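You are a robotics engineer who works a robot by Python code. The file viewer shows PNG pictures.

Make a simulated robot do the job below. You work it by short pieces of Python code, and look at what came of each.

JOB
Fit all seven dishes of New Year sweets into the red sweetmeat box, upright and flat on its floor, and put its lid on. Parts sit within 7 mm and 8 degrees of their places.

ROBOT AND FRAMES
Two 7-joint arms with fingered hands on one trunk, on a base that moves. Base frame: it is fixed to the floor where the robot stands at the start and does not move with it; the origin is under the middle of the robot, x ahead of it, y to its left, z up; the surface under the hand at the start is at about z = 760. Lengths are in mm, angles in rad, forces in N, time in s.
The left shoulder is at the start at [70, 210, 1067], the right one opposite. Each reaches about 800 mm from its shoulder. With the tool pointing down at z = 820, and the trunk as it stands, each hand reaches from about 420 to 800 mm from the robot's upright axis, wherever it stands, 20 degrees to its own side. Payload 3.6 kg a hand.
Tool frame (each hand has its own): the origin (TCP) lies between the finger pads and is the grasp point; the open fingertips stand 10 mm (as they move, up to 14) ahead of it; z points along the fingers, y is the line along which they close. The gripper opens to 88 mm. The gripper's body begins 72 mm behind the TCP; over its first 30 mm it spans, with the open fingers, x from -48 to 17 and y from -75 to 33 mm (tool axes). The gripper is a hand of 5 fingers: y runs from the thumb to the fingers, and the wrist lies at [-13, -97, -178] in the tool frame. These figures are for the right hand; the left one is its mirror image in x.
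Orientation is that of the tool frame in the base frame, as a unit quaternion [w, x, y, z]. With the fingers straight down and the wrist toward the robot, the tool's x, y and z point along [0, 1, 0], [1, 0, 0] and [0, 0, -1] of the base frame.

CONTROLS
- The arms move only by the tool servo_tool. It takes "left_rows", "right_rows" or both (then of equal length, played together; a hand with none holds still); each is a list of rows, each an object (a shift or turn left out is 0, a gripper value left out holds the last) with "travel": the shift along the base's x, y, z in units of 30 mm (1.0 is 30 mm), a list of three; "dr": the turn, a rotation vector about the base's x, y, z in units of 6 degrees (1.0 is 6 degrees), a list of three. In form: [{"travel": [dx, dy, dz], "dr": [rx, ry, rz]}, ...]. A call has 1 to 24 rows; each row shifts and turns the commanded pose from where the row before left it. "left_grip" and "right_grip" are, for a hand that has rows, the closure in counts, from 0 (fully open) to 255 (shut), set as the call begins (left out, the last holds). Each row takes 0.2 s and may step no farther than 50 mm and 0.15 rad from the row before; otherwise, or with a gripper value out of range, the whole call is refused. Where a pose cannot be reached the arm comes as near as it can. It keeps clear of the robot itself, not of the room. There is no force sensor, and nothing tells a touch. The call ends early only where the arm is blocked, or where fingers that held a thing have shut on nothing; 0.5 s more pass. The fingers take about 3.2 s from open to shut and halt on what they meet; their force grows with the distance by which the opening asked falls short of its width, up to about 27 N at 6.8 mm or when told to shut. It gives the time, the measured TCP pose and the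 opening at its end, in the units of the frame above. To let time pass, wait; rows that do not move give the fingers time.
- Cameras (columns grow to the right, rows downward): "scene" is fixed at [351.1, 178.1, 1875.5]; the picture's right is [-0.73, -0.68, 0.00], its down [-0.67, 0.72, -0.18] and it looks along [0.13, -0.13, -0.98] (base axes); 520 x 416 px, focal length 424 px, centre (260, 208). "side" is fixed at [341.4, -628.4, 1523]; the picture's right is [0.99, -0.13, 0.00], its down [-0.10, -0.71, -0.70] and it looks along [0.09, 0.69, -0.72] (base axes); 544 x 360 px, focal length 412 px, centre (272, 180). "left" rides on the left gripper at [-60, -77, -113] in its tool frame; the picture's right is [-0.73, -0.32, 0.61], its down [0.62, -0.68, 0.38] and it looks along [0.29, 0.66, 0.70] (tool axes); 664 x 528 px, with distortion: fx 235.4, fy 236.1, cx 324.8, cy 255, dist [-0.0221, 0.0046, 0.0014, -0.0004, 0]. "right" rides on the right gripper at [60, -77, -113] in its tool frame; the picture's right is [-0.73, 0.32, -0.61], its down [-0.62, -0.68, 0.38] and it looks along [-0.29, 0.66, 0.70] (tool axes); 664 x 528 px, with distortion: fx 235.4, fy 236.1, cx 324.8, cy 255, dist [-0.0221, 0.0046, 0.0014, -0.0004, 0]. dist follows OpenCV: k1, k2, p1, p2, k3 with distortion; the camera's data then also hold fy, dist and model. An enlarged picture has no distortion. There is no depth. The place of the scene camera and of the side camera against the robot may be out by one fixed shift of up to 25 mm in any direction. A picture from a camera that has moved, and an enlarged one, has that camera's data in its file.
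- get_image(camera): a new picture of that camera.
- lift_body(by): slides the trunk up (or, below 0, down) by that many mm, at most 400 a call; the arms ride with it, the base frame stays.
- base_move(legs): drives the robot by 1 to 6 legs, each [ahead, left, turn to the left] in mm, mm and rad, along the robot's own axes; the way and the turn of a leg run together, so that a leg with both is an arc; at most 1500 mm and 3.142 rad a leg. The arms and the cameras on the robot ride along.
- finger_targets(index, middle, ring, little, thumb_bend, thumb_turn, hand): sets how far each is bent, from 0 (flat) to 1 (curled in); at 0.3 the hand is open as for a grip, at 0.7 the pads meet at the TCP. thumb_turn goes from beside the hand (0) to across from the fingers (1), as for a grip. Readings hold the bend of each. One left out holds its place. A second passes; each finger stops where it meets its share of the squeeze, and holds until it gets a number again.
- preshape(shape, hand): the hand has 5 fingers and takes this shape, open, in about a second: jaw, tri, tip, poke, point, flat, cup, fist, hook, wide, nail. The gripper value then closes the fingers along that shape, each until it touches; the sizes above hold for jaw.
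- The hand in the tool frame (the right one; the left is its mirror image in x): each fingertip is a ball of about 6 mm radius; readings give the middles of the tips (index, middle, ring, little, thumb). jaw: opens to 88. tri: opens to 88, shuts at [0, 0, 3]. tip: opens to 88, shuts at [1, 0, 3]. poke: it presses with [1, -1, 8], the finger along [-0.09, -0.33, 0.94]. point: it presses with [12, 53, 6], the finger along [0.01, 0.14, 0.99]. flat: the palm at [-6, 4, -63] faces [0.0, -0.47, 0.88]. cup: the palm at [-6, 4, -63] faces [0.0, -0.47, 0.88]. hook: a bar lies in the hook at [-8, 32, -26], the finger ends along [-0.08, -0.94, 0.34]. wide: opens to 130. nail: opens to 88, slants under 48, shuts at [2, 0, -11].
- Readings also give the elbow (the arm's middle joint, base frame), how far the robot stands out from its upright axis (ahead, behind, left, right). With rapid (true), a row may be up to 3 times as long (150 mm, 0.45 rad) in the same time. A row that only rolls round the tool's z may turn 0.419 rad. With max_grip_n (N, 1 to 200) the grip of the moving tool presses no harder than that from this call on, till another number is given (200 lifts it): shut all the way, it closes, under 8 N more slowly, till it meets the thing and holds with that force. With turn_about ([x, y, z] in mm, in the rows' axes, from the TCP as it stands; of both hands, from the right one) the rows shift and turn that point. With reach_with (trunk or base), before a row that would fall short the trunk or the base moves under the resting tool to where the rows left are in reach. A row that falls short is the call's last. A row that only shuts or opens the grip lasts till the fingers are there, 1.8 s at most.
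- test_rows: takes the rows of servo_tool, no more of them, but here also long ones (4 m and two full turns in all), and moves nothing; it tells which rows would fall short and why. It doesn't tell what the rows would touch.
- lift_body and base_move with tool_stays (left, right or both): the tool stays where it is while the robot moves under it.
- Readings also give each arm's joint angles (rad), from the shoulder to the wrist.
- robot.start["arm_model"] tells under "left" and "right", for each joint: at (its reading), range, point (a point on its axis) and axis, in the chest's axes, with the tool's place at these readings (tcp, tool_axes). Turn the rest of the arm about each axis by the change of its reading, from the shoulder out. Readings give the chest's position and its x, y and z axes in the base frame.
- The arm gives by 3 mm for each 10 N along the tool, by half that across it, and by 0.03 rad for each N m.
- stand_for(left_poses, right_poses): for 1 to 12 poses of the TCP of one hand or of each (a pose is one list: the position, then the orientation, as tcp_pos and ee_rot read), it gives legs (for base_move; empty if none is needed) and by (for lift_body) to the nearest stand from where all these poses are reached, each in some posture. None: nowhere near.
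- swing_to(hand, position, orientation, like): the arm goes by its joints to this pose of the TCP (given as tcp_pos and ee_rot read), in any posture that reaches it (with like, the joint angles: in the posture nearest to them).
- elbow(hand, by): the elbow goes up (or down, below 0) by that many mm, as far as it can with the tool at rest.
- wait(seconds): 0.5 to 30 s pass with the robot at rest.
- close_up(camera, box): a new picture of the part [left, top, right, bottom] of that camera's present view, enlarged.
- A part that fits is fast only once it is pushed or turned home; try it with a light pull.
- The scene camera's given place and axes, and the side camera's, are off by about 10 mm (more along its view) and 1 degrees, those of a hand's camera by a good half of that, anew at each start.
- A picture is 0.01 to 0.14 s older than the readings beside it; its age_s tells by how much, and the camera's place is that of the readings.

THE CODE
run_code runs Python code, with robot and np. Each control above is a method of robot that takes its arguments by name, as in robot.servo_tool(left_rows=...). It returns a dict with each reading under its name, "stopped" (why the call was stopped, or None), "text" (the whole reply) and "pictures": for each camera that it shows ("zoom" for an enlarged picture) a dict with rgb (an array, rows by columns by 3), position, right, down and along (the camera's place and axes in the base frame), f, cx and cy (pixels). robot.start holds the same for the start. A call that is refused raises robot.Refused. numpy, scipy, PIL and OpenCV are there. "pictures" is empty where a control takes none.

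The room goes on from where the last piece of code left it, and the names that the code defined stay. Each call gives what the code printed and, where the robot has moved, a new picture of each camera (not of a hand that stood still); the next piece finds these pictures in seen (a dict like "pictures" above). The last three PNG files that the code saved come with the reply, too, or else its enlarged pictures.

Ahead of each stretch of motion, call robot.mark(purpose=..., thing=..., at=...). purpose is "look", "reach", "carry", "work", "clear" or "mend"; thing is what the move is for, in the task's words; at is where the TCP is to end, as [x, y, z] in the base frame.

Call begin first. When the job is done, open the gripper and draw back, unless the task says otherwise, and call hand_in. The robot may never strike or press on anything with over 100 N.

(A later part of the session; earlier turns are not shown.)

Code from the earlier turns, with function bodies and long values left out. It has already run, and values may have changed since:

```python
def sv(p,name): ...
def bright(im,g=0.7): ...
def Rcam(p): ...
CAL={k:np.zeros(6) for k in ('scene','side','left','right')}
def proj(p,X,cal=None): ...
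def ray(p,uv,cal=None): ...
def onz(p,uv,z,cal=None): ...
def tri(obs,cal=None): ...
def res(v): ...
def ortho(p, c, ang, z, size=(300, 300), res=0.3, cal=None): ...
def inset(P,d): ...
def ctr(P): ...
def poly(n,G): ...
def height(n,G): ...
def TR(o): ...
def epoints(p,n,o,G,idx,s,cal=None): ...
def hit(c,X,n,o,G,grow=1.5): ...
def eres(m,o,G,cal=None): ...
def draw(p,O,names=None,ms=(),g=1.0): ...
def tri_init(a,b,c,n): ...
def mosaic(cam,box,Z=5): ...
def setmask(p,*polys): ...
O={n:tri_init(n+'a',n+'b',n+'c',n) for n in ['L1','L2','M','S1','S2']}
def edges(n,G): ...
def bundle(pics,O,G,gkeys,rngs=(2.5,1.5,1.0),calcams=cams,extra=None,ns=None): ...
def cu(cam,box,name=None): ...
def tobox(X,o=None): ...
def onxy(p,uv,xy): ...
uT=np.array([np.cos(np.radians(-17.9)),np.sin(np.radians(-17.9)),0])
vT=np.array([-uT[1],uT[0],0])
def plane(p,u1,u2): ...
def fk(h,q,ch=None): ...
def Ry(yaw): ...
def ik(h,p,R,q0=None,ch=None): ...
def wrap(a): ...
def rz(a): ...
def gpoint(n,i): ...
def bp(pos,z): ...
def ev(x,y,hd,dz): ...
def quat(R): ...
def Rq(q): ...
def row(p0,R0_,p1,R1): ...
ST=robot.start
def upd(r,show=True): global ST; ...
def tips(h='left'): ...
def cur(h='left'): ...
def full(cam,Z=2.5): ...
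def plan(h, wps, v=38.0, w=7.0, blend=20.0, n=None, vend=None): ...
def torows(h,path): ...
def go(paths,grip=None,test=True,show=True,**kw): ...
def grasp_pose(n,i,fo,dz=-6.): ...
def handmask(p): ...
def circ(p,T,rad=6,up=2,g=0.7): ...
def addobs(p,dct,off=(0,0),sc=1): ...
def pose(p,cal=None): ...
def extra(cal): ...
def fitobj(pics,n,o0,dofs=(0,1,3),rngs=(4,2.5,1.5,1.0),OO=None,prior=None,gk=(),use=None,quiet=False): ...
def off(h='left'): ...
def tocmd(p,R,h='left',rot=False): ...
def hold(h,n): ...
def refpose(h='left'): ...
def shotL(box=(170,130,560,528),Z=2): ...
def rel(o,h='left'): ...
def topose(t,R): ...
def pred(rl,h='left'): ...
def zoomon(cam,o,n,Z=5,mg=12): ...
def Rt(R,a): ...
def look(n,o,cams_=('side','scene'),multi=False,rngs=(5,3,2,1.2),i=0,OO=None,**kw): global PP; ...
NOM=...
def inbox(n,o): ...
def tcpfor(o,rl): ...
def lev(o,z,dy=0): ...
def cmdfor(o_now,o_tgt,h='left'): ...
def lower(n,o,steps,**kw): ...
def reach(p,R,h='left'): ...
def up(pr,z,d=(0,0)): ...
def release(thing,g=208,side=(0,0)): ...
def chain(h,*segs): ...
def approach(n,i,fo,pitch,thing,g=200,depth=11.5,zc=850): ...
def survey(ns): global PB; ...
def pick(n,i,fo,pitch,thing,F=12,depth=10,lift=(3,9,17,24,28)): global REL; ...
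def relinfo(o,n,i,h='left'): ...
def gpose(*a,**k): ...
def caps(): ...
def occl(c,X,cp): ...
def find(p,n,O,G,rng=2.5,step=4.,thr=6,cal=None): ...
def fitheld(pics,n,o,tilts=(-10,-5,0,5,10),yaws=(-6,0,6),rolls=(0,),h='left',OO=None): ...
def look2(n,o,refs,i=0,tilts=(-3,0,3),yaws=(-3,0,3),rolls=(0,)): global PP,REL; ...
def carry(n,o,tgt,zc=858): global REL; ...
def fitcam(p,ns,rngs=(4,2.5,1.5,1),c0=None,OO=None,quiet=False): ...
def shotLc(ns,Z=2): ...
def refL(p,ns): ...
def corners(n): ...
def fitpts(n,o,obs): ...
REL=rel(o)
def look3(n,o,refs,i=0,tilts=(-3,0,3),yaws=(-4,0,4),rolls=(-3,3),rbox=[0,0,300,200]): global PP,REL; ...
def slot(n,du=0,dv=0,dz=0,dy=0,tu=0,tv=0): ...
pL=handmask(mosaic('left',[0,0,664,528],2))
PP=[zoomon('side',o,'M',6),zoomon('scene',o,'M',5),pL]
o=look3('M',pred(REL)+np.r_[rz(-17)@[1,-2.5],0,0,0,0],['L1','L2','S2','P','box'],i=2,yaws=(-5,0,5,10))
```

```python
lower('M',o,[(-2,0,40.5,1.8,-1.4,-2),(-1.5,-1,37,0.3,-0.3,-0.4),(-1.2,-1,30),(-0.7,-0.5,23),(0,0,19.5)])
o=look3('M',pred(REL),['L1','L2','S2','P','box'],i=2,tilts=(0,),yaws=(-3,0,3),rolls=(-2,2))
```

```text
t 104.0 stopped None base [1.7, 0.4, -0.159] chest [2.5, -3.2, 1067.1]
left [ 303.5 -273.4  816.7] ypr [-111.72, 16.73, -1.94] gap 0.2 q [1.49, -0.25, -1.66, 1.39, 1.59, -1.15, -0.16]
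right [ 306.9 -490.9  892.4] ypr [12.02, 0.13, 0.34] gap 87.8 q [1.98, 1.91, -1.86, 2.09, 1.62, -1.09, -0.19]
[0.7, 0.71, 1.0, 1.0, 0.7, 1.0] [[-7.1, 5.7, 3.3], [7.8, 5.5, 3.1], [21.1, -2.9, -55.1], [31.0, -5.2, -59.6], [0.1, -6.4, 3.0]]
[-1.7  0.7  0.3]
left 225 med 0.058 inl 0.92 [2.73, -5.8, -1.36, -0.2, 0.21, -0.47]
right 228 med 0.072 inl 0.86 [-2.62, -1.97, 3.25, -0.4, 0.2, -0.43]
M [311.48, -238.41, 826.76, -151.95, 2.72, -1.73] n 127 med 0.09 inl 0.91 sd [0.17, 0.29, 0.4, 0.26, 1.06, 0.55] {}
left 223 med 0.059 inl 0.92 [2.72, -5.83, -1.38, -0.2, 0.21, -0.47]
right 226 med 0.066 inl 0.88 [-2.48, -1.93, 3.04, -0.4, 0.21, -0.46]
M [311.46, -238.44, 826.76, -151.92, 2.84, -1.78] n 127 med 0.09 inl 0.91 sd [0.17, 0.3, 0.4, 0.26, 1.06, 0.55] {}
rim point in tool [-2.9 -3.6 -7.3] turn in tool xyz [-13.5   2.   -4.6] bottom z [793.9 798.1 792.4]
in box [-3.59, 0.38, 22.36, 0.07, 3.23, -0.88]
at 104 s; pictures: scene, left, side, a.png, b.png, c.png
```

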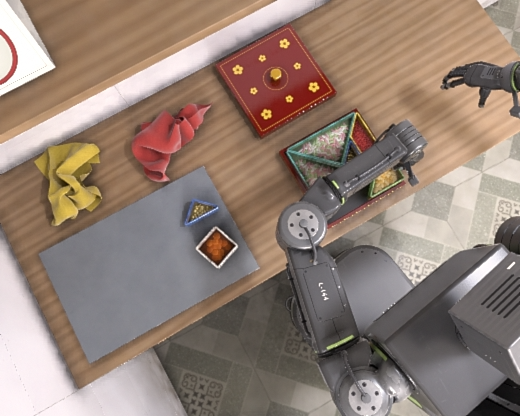

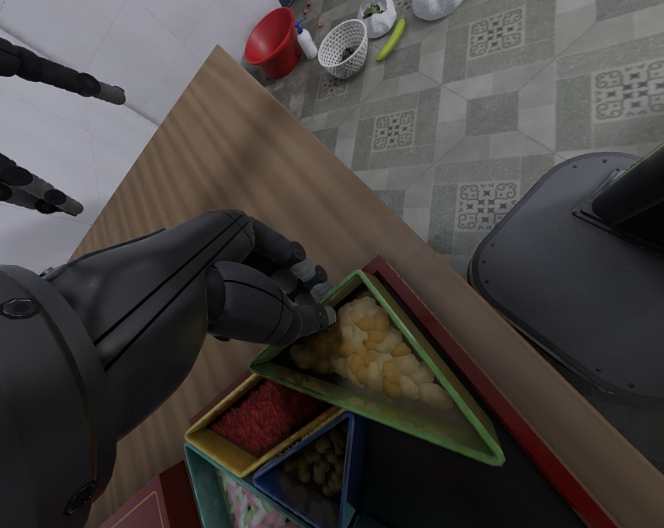

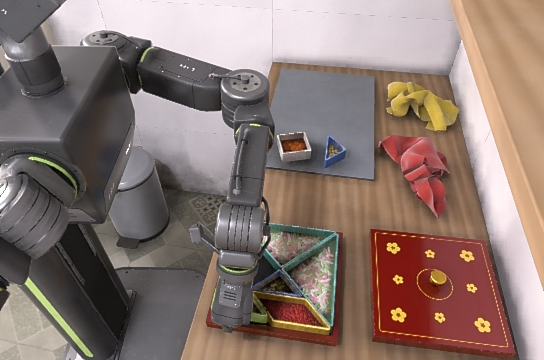

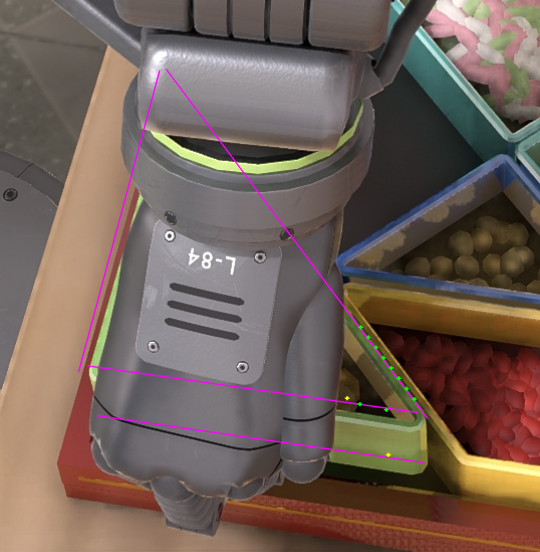

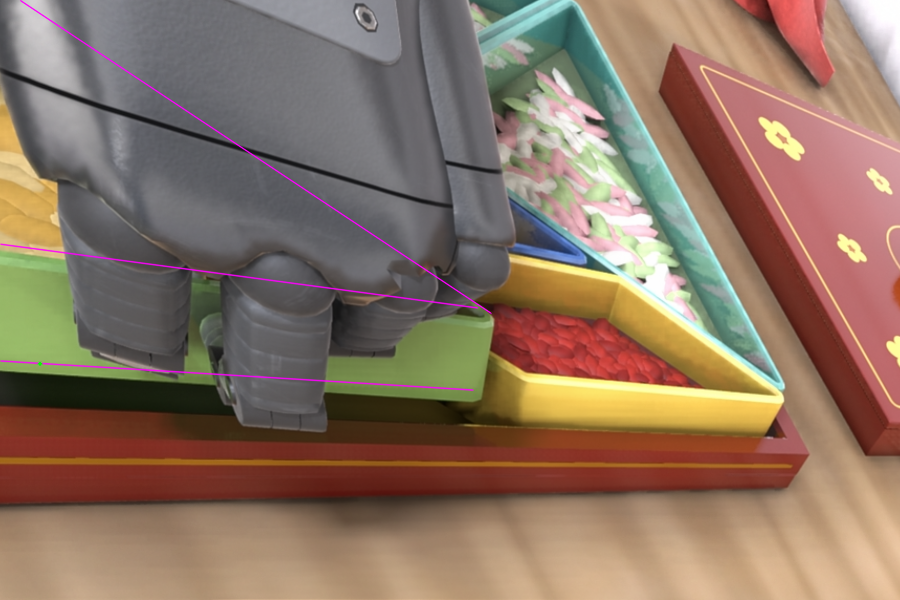

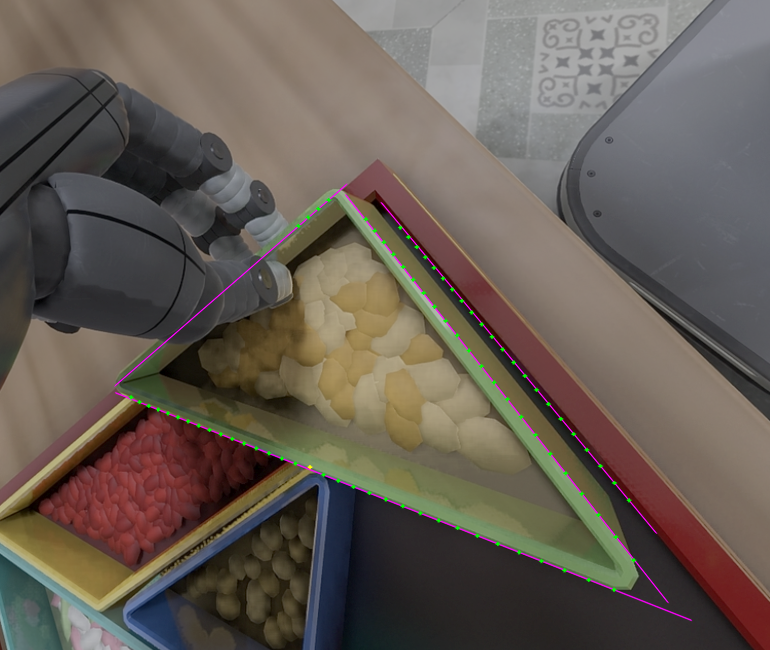

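```python
def refit(n,starts,i=0):
    global REL
    best=None
    for s in starts:
        oo=fitobj(PP,n,s,range(6),(2.5,1.5,1.2),quiet=True)
        if best is None or fitobj.score>best[0]: best=(fitobj.score,oo)
    o=fitobj(PP,n,best[1],range(6),(1.2,1));O[n]=o;relinfo(o,n,i);print('in box',inbox(n,o).tolist());REL=rel(o)
    sv(draw(PP[0],{n:o},ms=fitobj.ms),'a.png');sv(draw(PP[3],{n:o},ms=fitobj.ms),'b.png');sv(draw(PP[2],{n:o},ms=fitobj.ms,g=0.7)[350:1000,380:1150],'c.png')
    return o
o=refit('M',[slot('M',u,v,z) for u in(-3.5,-2.5,-1.5) for v in (-2.5,-1) for z in (19,20.5)],2)
```

```text
M [314.67, -240.22, 823.56, -152.82, -0.05, -0.08] n 119 med 0.09 inl 0.92 sd [0.17, 0.26, 0.46, 0.21, 0.68, 0.42] {}
rim point in tool [ 0.2 -2.7 -6.4] turn in tool xyz [-16.8   1.4  -3.6] bottom z [791.7 791.5 791.5]
in box [0.0, -0.38, 19.16, -0.83, -0.02, -0.09]
at 104 s; pictures: a.png, b.png, c.png
```

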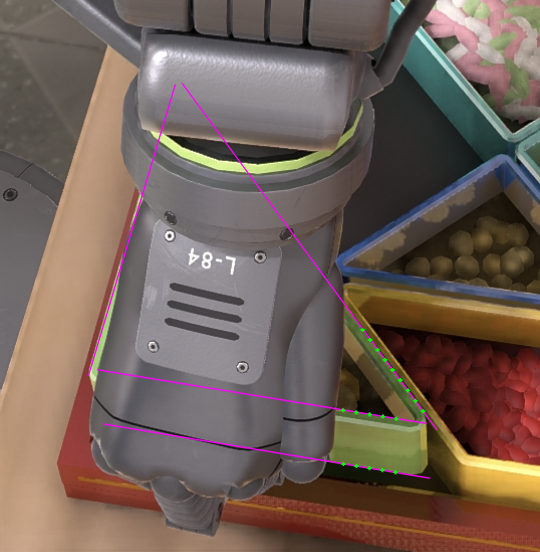

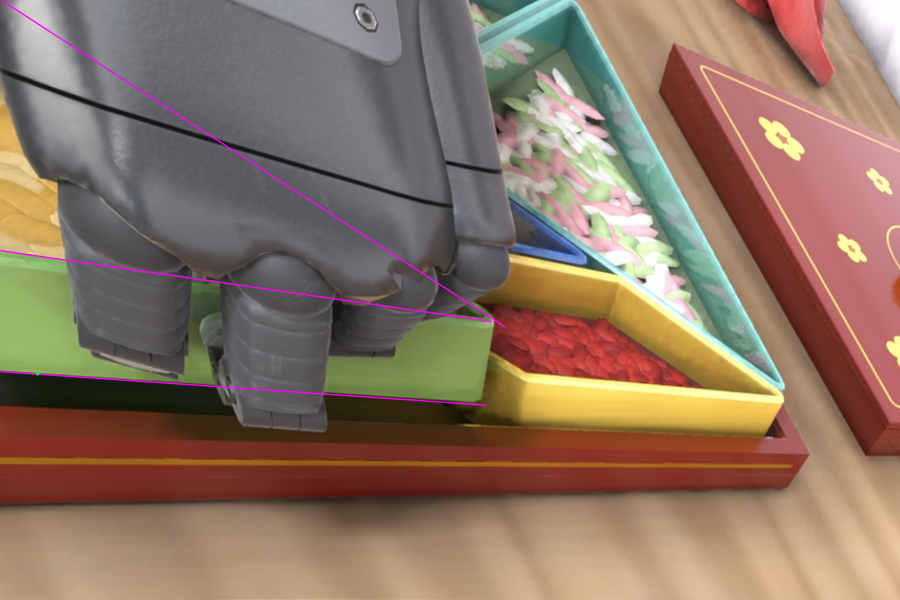

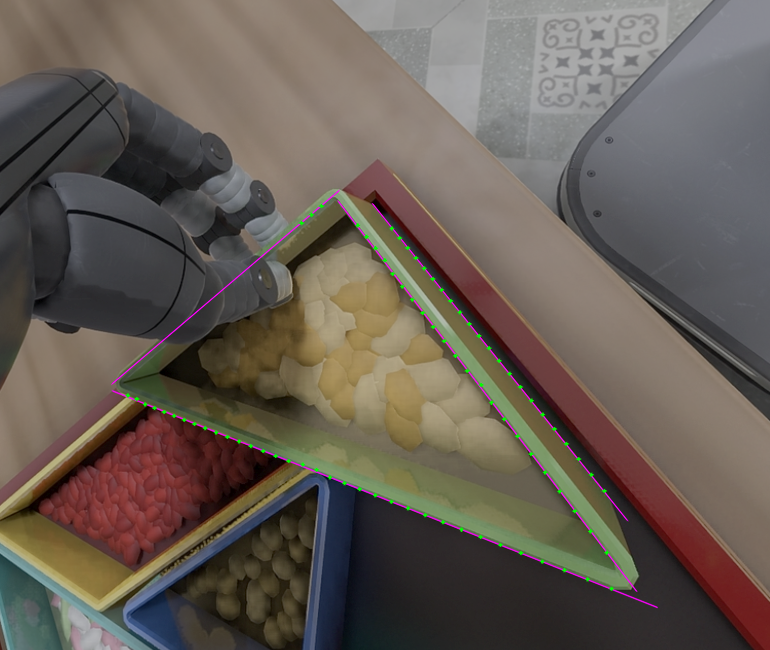

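```python
lower('M',o,[(0.4,0.4,17.5,-0.2),(0.7,0.9,13),(0.5,0.6,7),(-0.2,-0.2,2.5),(-0.8,-0.8,-0.3)])
def look4(n,refs,i,starts):
    global PP
    o=starts[0];O[n]=o
    pR=mosaic('right',[0,0,300,200],3);pL=handmask(mosaic('left',[0,0,664,528],2))
    PP=[zoomon('side',o,n,6),zoomon('scene',o,n,5),pL,pR]
    refL(pL,refs);CAL['rnow']=fitcam(pR,['box','L1','lid']+[k for k in refs if k in('S2','P','M')],c0=[-2.5,-1.9,3,-0.4,0.2,-0.45])-CAL['right'];pR['id']='rnow'
    return refit(n,starts,i)
def around(o,d=1.5,dy=0): return [o]+[o+[u,v,z,y,0,0] for u in(-d,d) for v in(-d,d) for z in(-1,1) for y in ({-dy,dy})]
o=look4('M',['L1','L2','S2','P','box'],2,around(slot('M',-0.5,-0.5,0.5),1)+[pred(REL)])
```

```text
t 105.4 stopped None base [1.7, 0.4, -0.159] chest [1.1, -2.5, 1067.9]
left [ 307.1 -273.4  797. ] ypr [-111.37, 16.74, -1.89] gap 0.2 q [1.41, -0.24, -1.64, 1.37, 1.51, -1.16, -0.17]
right [ 306.9 -490.8  892.5] ypr [12.02, 0.13, 0.34] gap 87.8 q [1.98, 1.91, -1.86, 2.09, 1.62, -1.08, -0.19]
[0.7, 0.7, 1.0, 1.0, 0.7, 1.0] [[-7.1, 5.7, 3.3], [5.7, 4.6, 2.5], [21.1, -2.9, -55.1], [31.0, -5.2, -59.6], [0.1, -6.4, 3.0]]
[2.3 1.  0.1]
left 235 med 0.032 inl 0.95 [2.94, -5.07, -2.4, -0.14, 0.32, -0.42]
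right 221 med 0.063 inl 0.89 [-2.48, -1.76, 2.94, -0.4, 0.21, -0.46]
M [314.14, -241.93, 805.73, -152.61, 3.48, -3.8] n 89 med 0.13 inl 0.92 sd [0.23, 0.28, 0.53, 0.22, 0.79, 0.53] {}
rim point in tool [-2.8  0.4 -6.4] turn in tool xyz [-12.3   3.7  -3.9] bottom z [774.2 777.5 769.7]
in box [-0.01, -2.17, 1.33, -0.62, 4.44, -2.62]
at 105 s; pictures: scene, left, side, a.png, b.png, c.png
```

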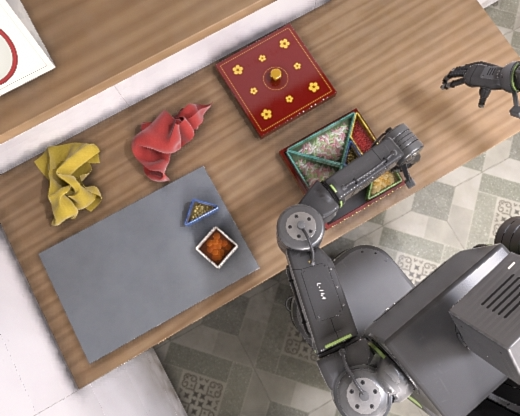

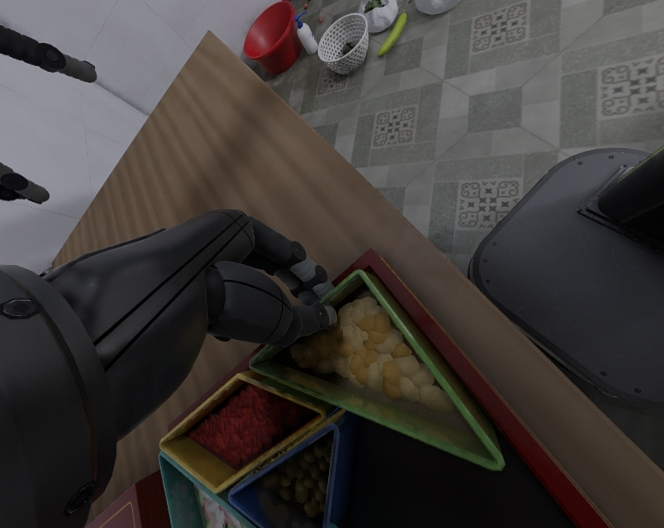

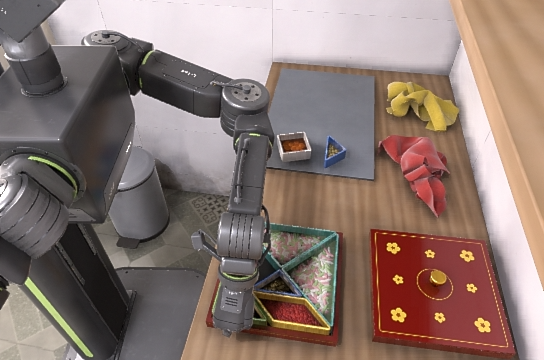

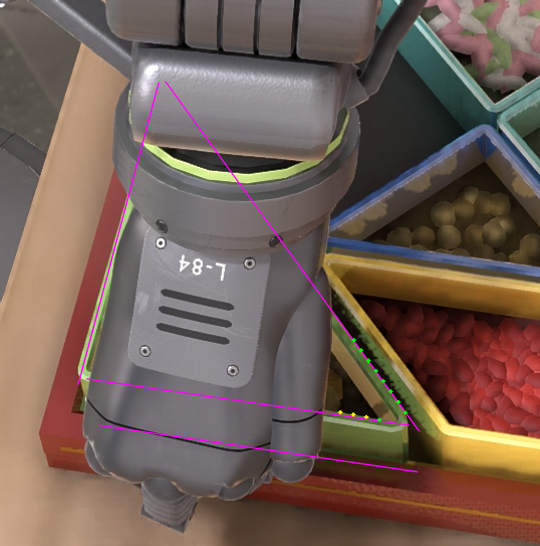

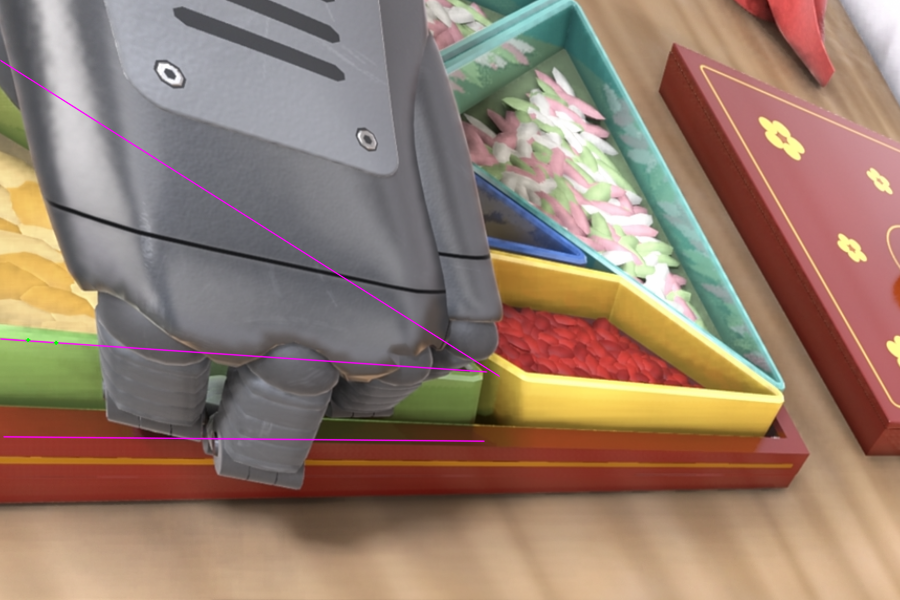

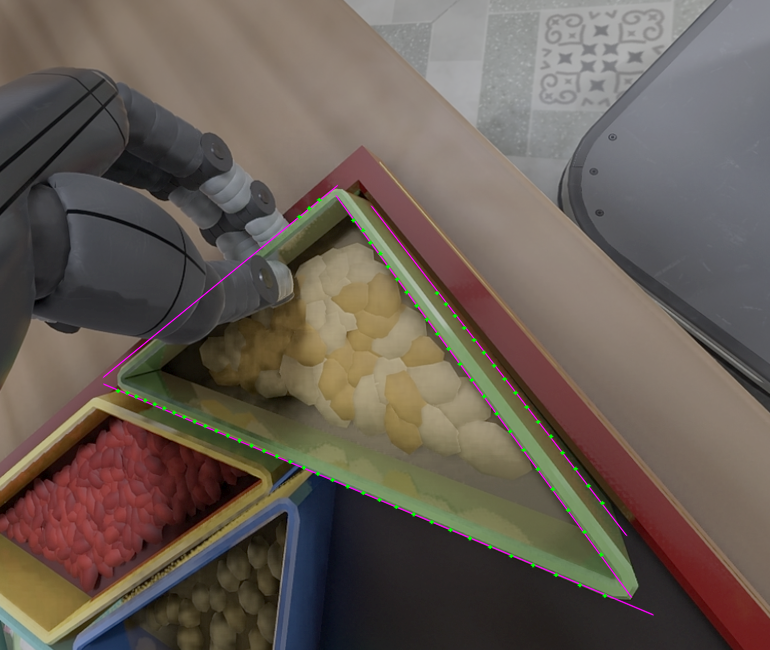

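```python
for s in [(0,0),(1,1),(-1,-1),(1,-1)]:
    oo=fitobj(PP,'M',slot('M',*s),(0,1,3),(2,1.2,1),quiet=True);print(inbox('M',oo).tolist(),fitobj.score)
for pt in(-14,-20,-26):
    print(reach(*gpose(O['Q']+[0,0,55,0,0,0],'Q',3,180,pt)))
NOM['Q']=(-1,0,45)
for pt in(-14,-20,-26):
    for z in(0,50):
        g_=gpose(slot('Q',0,0,z),'Q',3,180,pt);print(g_[0],reach(*g_))
```

```text
[-0.09, 0.17, 0.0, -1.5, 0.0, 0.0] 78
[-0.07, 0.14, 0.0, -1.5, 0.0, 0.0] 79
[-0.08, 0.15, 0.0, -1.5, 0.0, 0.0] 78
[-0.08, 0.15, 0.0, -1.5, 0.0, 0.0] 78
('every row is in reach', np.float64(0.37), [1.32, 1.35, -1.5, 1.69, 2.37, -1.05, -1.34])
('every row is in reach', np.float64(0.36), [1.25, 1.36, -1.47, 1.65, 2.5, -1.05, -1.47])
('every row is in reach', np.float64(0.32), [0.9, 1.34, -1.09, 1.61, 2.54, -1.1, -1.52])
[ 338.1 -142.   796.2] ('every row is in reach', np.float64(0.24), [1.31, 0.43, -1.81, 2.27, 0.33, -1.05, 1.25])
[ 338.1 -142.   846.2] ('every row is in reach', np.float64(0.18), [1.49, 0.42, -1.78, 2.34, 0.49, -1.07, 1.3])
[ 338.  -141.7  796.1] ('every row is in reach', np.float64(0.21), [1.24, 0.47, -1.81, 2.3, 0.15, -1.02, 1.28])
[ 338.  -141.7  846.1] ('every row is in reach', np.float64(0.14), [1.39, 0.47, -1.77, 2.37, 0.31, -1.07, 1.31])
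[ 337.8 -141.4  796.1] ('every row is in reach', np.float64(0.2), [1.16, 0.52, -1.81, 2.31, -0.04, -0.98, 1.31])
[ 337.8 -141.4  846.1] ('every row is in reach', np.float64(0.12), [1.29, 0.51, -1.76, 2.4, 0.13, -1.05, 1.31])
at 105 s; pictures: scene, side
```

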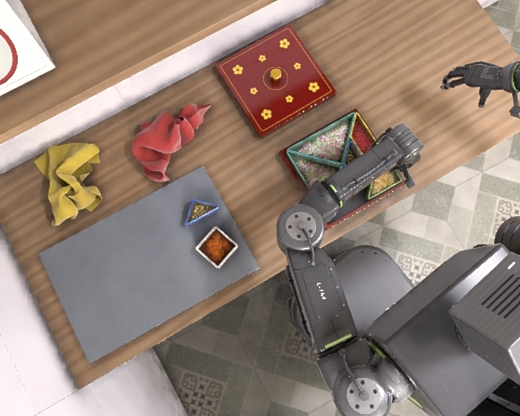

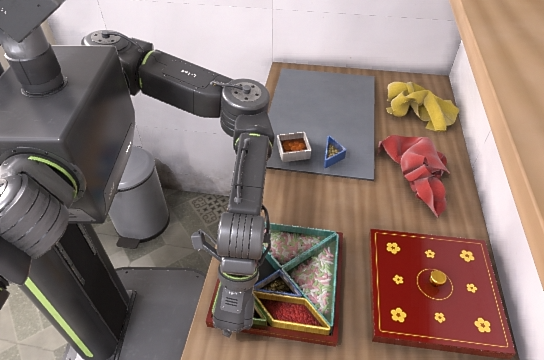

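```python
o=slot('M',-0.08,0.15,0,-1.5)
lower('M',o,[(-1.2,-0.9,0.3,-0.3),(-2.4,-1.8,0.3,0.8)],show=False)
release('medium triangular dish')
BIAS=np.array([1.6,0.3,0])
gr=approach('Q',3,180,-16,'square dish',g=204,depth=11)
O['M']=slot('M',-0.7,-0.7)
survey(['L1','L2','S2','P','M'])
```

```text
[0.7, 0.71, 1.0, 1.0, 0.7, 1.0] [[-7.5, 4.6, 2.7], [7.3, 6.0, 3.4], [21.1, -2.9, -55.1], [31.0, -5.2, -59.6], [0.1, -6.4, 3.0]]
[ 1.   1.9 -0.9]
t 113.6 stopped None base [1.7, 0.4, -0.159] chest [1.4, 0.1, 1067.3]
left [499.1 220.6 793.1] ypr [-87.57, -15.76, 0.01] gap 17.3 q [1.0, 1.3, -1.28, 1.62, 2.37, -1.01, -1.46]
right [ 306.7 -489.9  892.7] ypr [12.02, 0.14, 0.18] gap 87.8 q [1.98, 1.91, -1.86, 2.08, 1.62, -1.09, -0.19]
[0.62, 0.62, 0.95, 0.96, 0.62, 1.0] [[-6.9, 15.4, 2.9], [8.6, 14.3, 3.2], [20.7, -4.5, -46.9], [31.1, -7.2, -52.7], [0.5, -15.4, 2.8]]
[-1.   1.4  0.5]
rim point in tool [-0.7  3.8 -6.5] turn in tool xyz [15.8 -0.   0.1] bottom z [768.4 768.4 768.4 768.4]
box [406.26, -191.19, 786.8, -16.99, 0.0, 0.0] n 220 med 0.07 inl 0.98 sd [0.06, 0.07, 0.04] {}
L1 [1.05, 0.16, -0.15, -0.12, -0.15, -0.02] 228
L2 [2.12, -0.01, -0.03, -0.21, -0.03, 0.11] 263
S2 [0.35, 0.45, -0.08, -0.02, -0.02, 0.2] 150
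P [2.98, -0.15, 0.11, -0.07, -0.25, 0.06] 180
M [-1.21, -1.13, -0.0, -0.07, -0.1, -0.01] 165
at 114 s; pictures: scene, left, side, a.png
```

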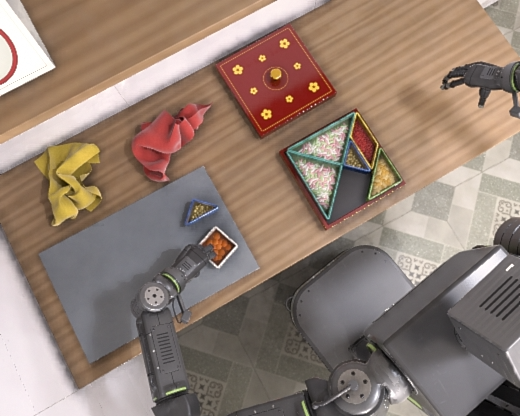

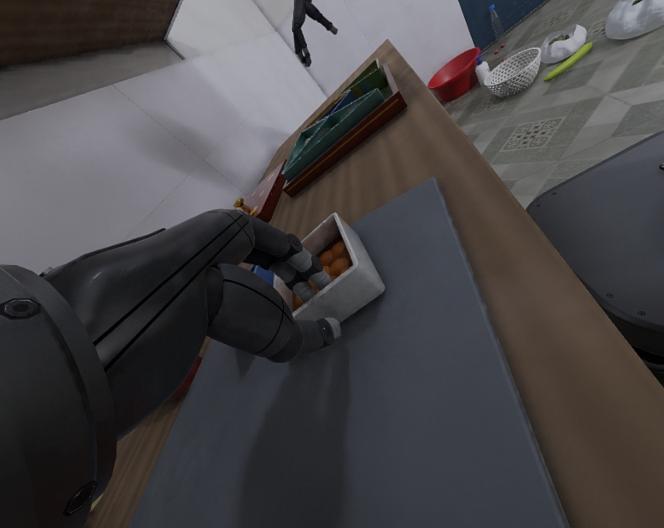

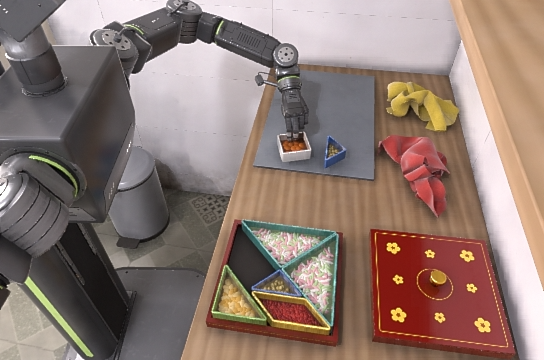

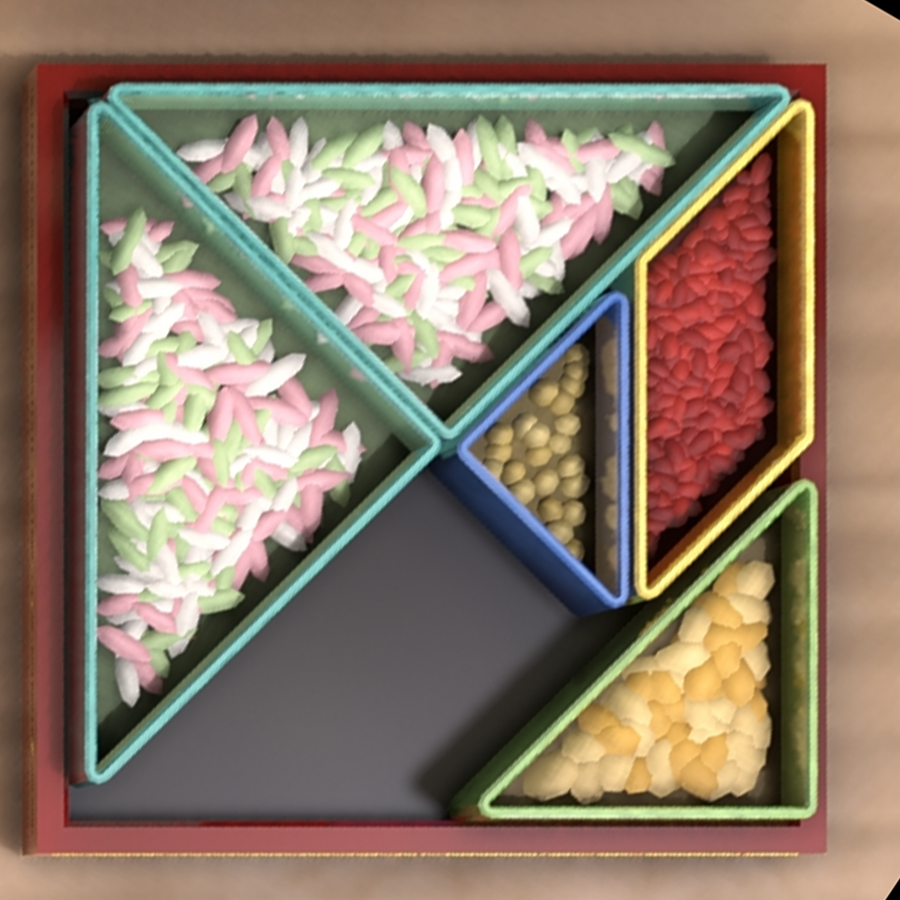

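```python
BIAS=np.array([1.6,-0.7,0])
pick('Q',3,180,-16,'square dish',11,depth=11.5)
o=pred(REL);pL=handmask(mosaic('left',[0,0,664,528],2));CAL['now']=np.array([3.8,-5,-2.3,-0.2,0.3,-0.47])-CAL['left'];pL['id']='now'
PP=[zoomon('side',o,'Q',6),zoomon('scene',o,'Q',5)]
o=fitheld(PP,'Q',o,tilts=(-6,0,6,12),yaws=(-5,0,5),rolls=(-3,3));relinfo(o,'Q',3);O['Q']=o
sv(draw(PP[0],{'Q':o},ms=fitobj.ms),'a.png');sv(draw(PP[1],{'Q':o},ms=fitobj.ms),'b.png');sv(draw(pL,{'Q':o},ms=fitobj.ms,g=0.7)[350:800,480:950],'c.png')
```

```text
[0.7, 0.7, 0.97, 0.98, 0.7, 1.0] [[-8.4, 4.8, 3.5], [8.1, 4.6, 2.8], [21.6, -4.9, -49.0], [29.4, -5.7, -55.4], [0.1, -6.7, 3.4]]
[0.9 0.1 0.3]
t 116.6 stopped None base [1.7, 0.4, -0.159] chest [1.5, 0.2, 1067.3]
left [498.6 219.1 821.2] ypr [-87.69, -15.64, 0.03] gap 0.0 q [1.04, 1.33, -1.25, 1.66, 2.35, -1.04, -1.39]
right [ 306.8 -489.9  892.7] ypr [12.02, 0.14, 0.18] gap 87.8 q [1.98, 1.91, -1.86, 2.08, 1.62, -1.09, -0.19]
[0.7, 0.69, 1.0, 1.0, 0.7, 1.0] [[-8.4, 5.8, 2.6], [7.3, 5.8, 4.5], [21.0, -3.7, -55.1], [30.8, -4.8, -59.2], [-0.6, -5.8, 2.6]]
[-1.5  0.9  1.1]
Q [496.67, 180.07, 824.62, -0.96, 5.87, 3.25] n 189 med 0.05 inl 1.0 sd [0.08, 0.12, 0.19, 0.17, 0.33, 0.24] {}
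rim point in tool [-1.3  4.5 -6.1] turn in tool xyz [21.5 -3.6  2.8] bottom z [798.6 791.3 787.1 794.4]
at 117 s; pictures: scene, left, side, a.png, b.png, c.png
```

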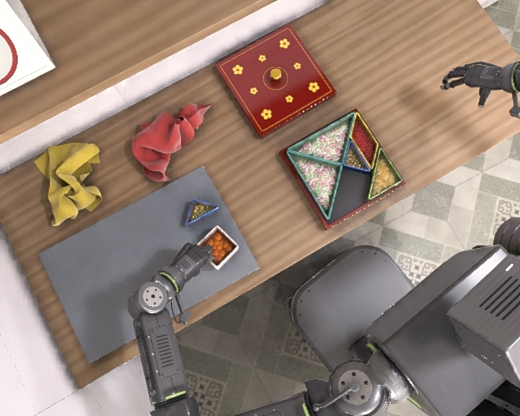

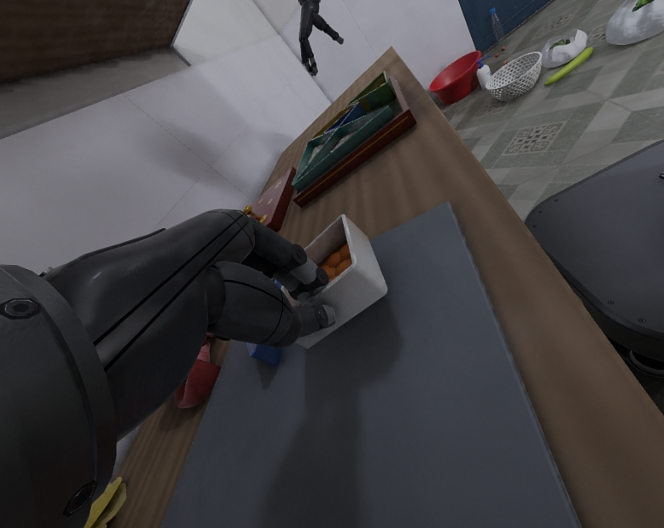

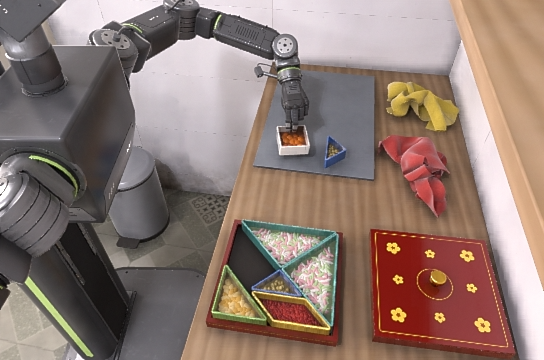

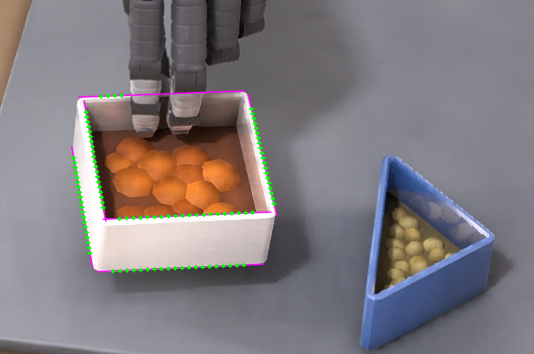

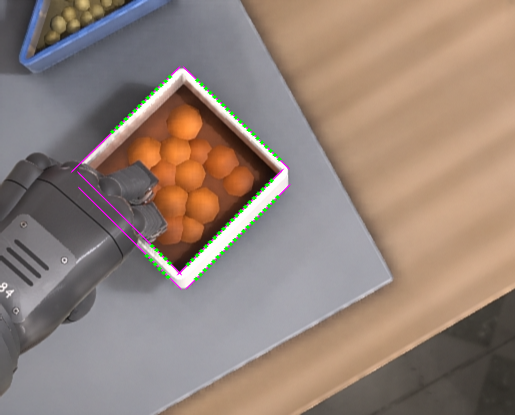

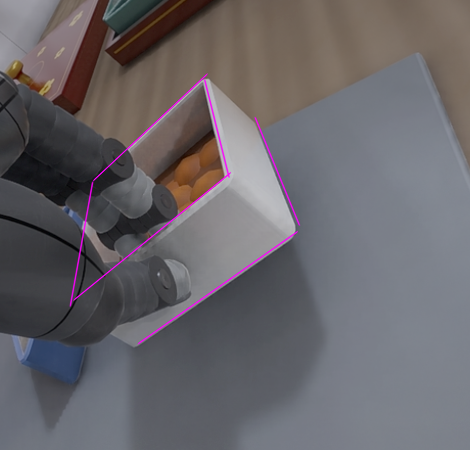

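```python
carry('Q',o,(-1.5,1.5,43),zc=858)
o=look3('Q',pred(REL),['L1','L2','S2','P','M','box'],i=3,tilts=(-4,0,4),yaws=(-5,0,5))
```

```text
t 120.6 stopped None base [1.7, 0.4, -0.159] chest [2.1, -2.4, 1067.0]
left [ 335.1 -139.   839.8] ypr [-59.57, -21.36, 3.43] gap 0.0 q [0.88, 0.44, -1.39, 2.4, 0.2, -1.3, 0.88]
right [ 305.5 -492.3  893.2] ypr [12.02, 0.13, 0.34] gap 87.8 q [1.98, 1.91, -1.86, 2.09, 1.62, -1.08, -0.19]
[0.7, 0.7, 1.0, 1.0, 0.7, 1.0] [[-8.4, 5.8, 2.6], [5.2, 4.8, 3.5], [22.3, -3.1, -55.1], [30.8, -4.8, -59.2], [-0.9, -7.3, 3.4]]
[-0.9 -0.5 -0.3]
left 285 med 0.25 inl 0.58 [4.06, -5.55, -1.92, -0.04, 0.19, -0.48]
right 397 med 0.065 inl 0.91 [-1.8, -1.4, 1.73, -0.47, 0.17, -0.47]
Q [351.54, -173.75, 848.03, 28.71, 0.52, 0.6] n 267 med 0.11 inl 0.85 sd [0.07, 0.09, 0.13, 0.17, 0.28, 0.23] {}
left 281 med 0.251 inl 0.56 [4.06, -5.57, -1.91, -0.05, 0.19, -0.48]
right 396 med 0.068 inl 0.93 [-1.56, -1.45, 1.35, -0.51, 0.17, -0.49]
Q [351.54, -173.75, 848.06, 28.72, 0.46, 0.59] n 267 med 0.11 inl 0.84 sd [0.07, 0.09, 0.13, 0.17, 0.28, 0.23] {}
rim point in tool [-1.9  4.9 -7.6] turn in tool xyz [22.  -4.   2.3] bottom z [816.7 815.8 815.4 816.3]
in box [-2.48, 0.69, 43.66, 0.71, 0.27, 0.69]
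at 121 s; pictures: scene, left, side, a.png, b.png, c.png
```

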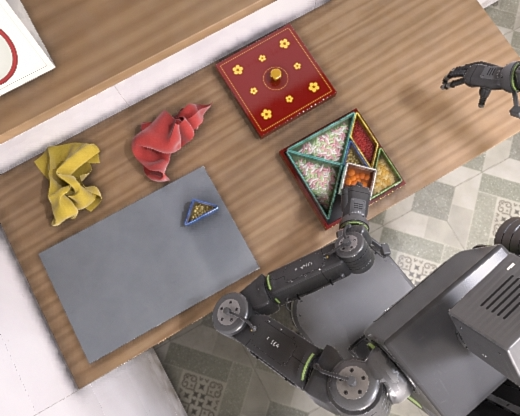

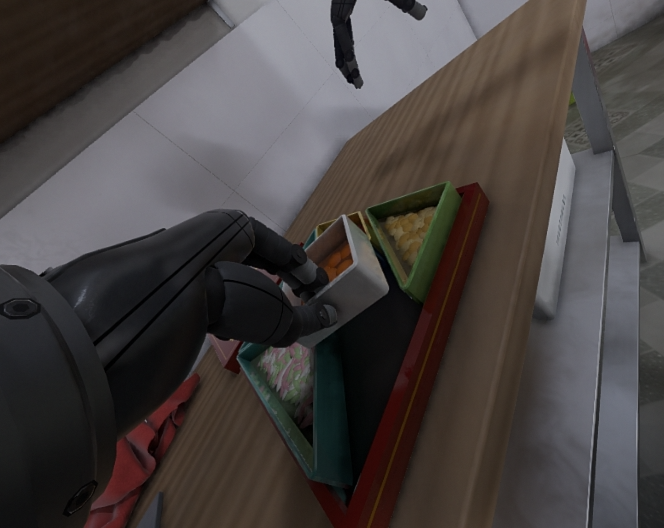

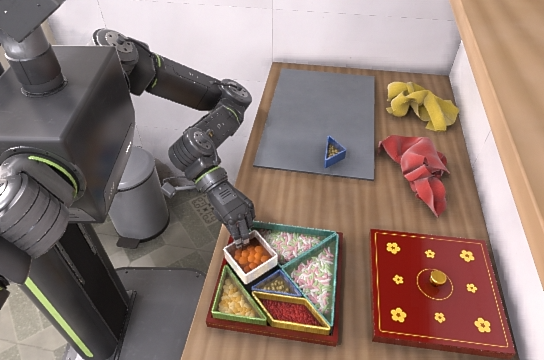

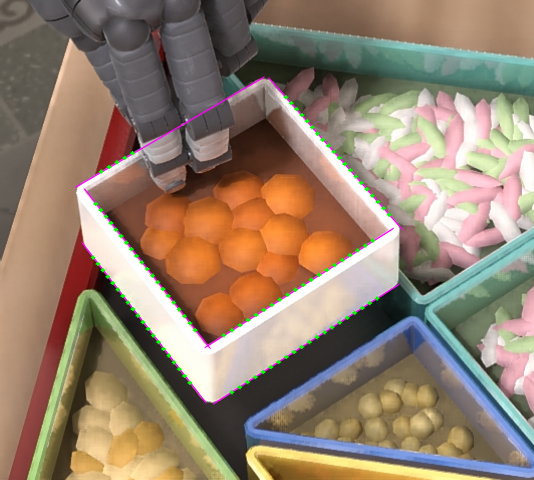

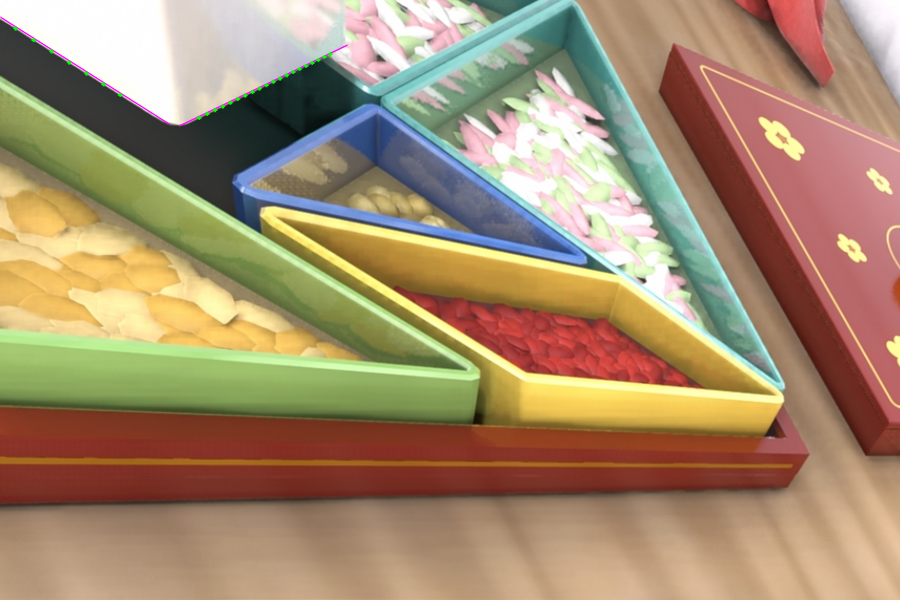

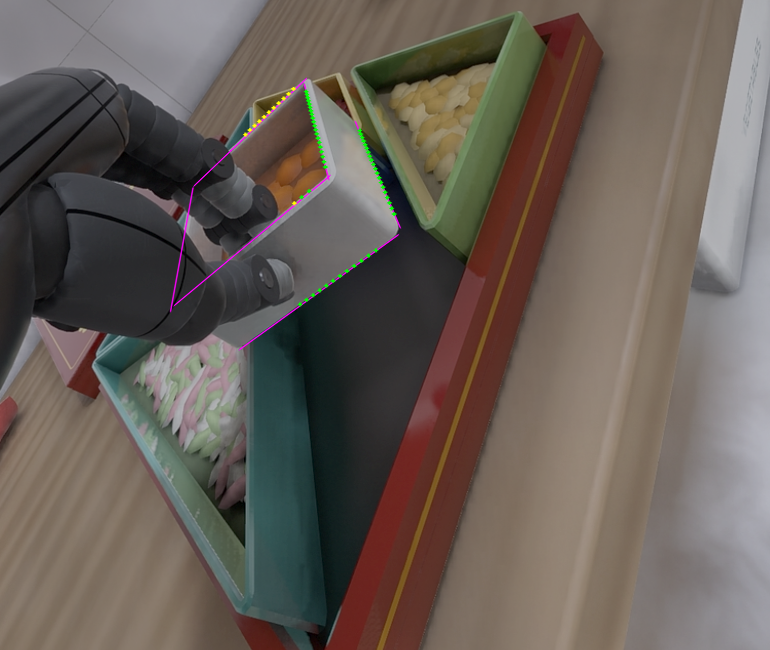

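```python
E=np.array(ST['left_elbow']);print(E,E@uT,E@vT)
p,R=cur();print('wrist',p+R@[13,-97,-178],'cam',p+R@[-60,-77,-115])
print(robot.test_rows(left_rows=torows('left',[cmdfor(o,slot('Q',0,0,z)) for z in(30,15,0)]))['text'])
```

```text
[343.4 263.8 885.3] 245.69684251660993 356.5768662958495
wrist [258.4  -3.9 970.7] cam [220.7 -76.1 915.3]
every row is in reach
left fingertips at the last pose, as now bent (base frame): [[334.0, -149.0, 795.0], [346.0, -142.0, 795.0], [342.0, -109.0, 847.0], [348.0, -102.0, 851.0], [335.0, -135.0, 791.0]]
at 121 s; pictures: scene, side
```

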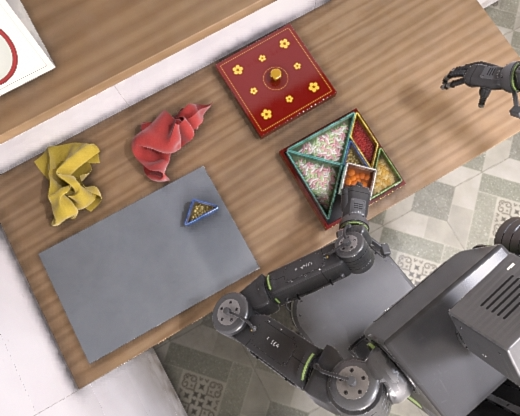

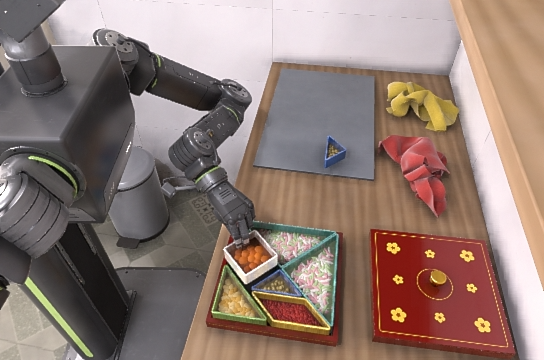

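```python
lower('Q',o,[(-1.8,1,42,0.3,0.1,0.3),(-1.1,1.2,37),(-1.1,1.2,31),(-0.8,0.9,24),(0,0.3,17),(0.3,0,10),(0.9,-0.4,4),(1.5,-0.7,1.2),(1.6,-0.8,-0.3)])
print(ST['left_elbow'])
o=look4('Q',['L1','L2','S2','P','M','box'],3,[pred(REL)]+around(slot('Q',1,-0.3,0.5),1))
```

```text
t 122.8 stopped None base [1.7, 0.4, -0.159] chest [2.0, -2.3, 1066.8]
left [ 338.6 -141.4  796. ] ypr [-60.34, -22.18, 3.6] gap 0.0 q [0.8, 0.48, -1.46, 2.32, 0.07, -1.16, 0.88]
right [ 305.5 -492.3  893.3] ypr [12.02, 0.13, 0.34] gap 87.8 q [1.98, 1.91, -1.86, 2.09, 1.62, -1.08, -0.19]
[0.7, 0.7, 1.0, 1.0, 0.7, 1.0] [[-7.0, 5.1, 5.1], [5.2, 4.8, 3.5], [22.3, -3.1, -55.1], [30.8, -4.8, -59.2], [-0.9, -7.3, 3.4]]
[-1.4 -0.4  0.3]
[324.7, 277.2, 870.8]
left 323 med 0.165 inl 0.68 [3.52, -4.73, -2.17, 0.03, 0.21, -0.45]
right 376 med 0.056 inl 0.92 [-1.9, -1.44, 2.02, -0.46, 0.17, -0.47]
Q [354.83, -173.85, 805.56, 29.88, -1.4, -0.75] n 192 med 0.1 inl 0.94 sd [0.08, 0.09, 0.15, 0.2, 0.3, 0.22] {}
rim point in tool [-1.6  3.  -8.1] turn in tool xyz [20.6 -3.6  0.4] bottom z [772.6 774.6 774.5 772.5]
in box [0.71, 1.56, 1.16, 1.87, -1.12, -1.12]
at 123 s; pictures: scene, left, side, a.png, b.png, c.png
```

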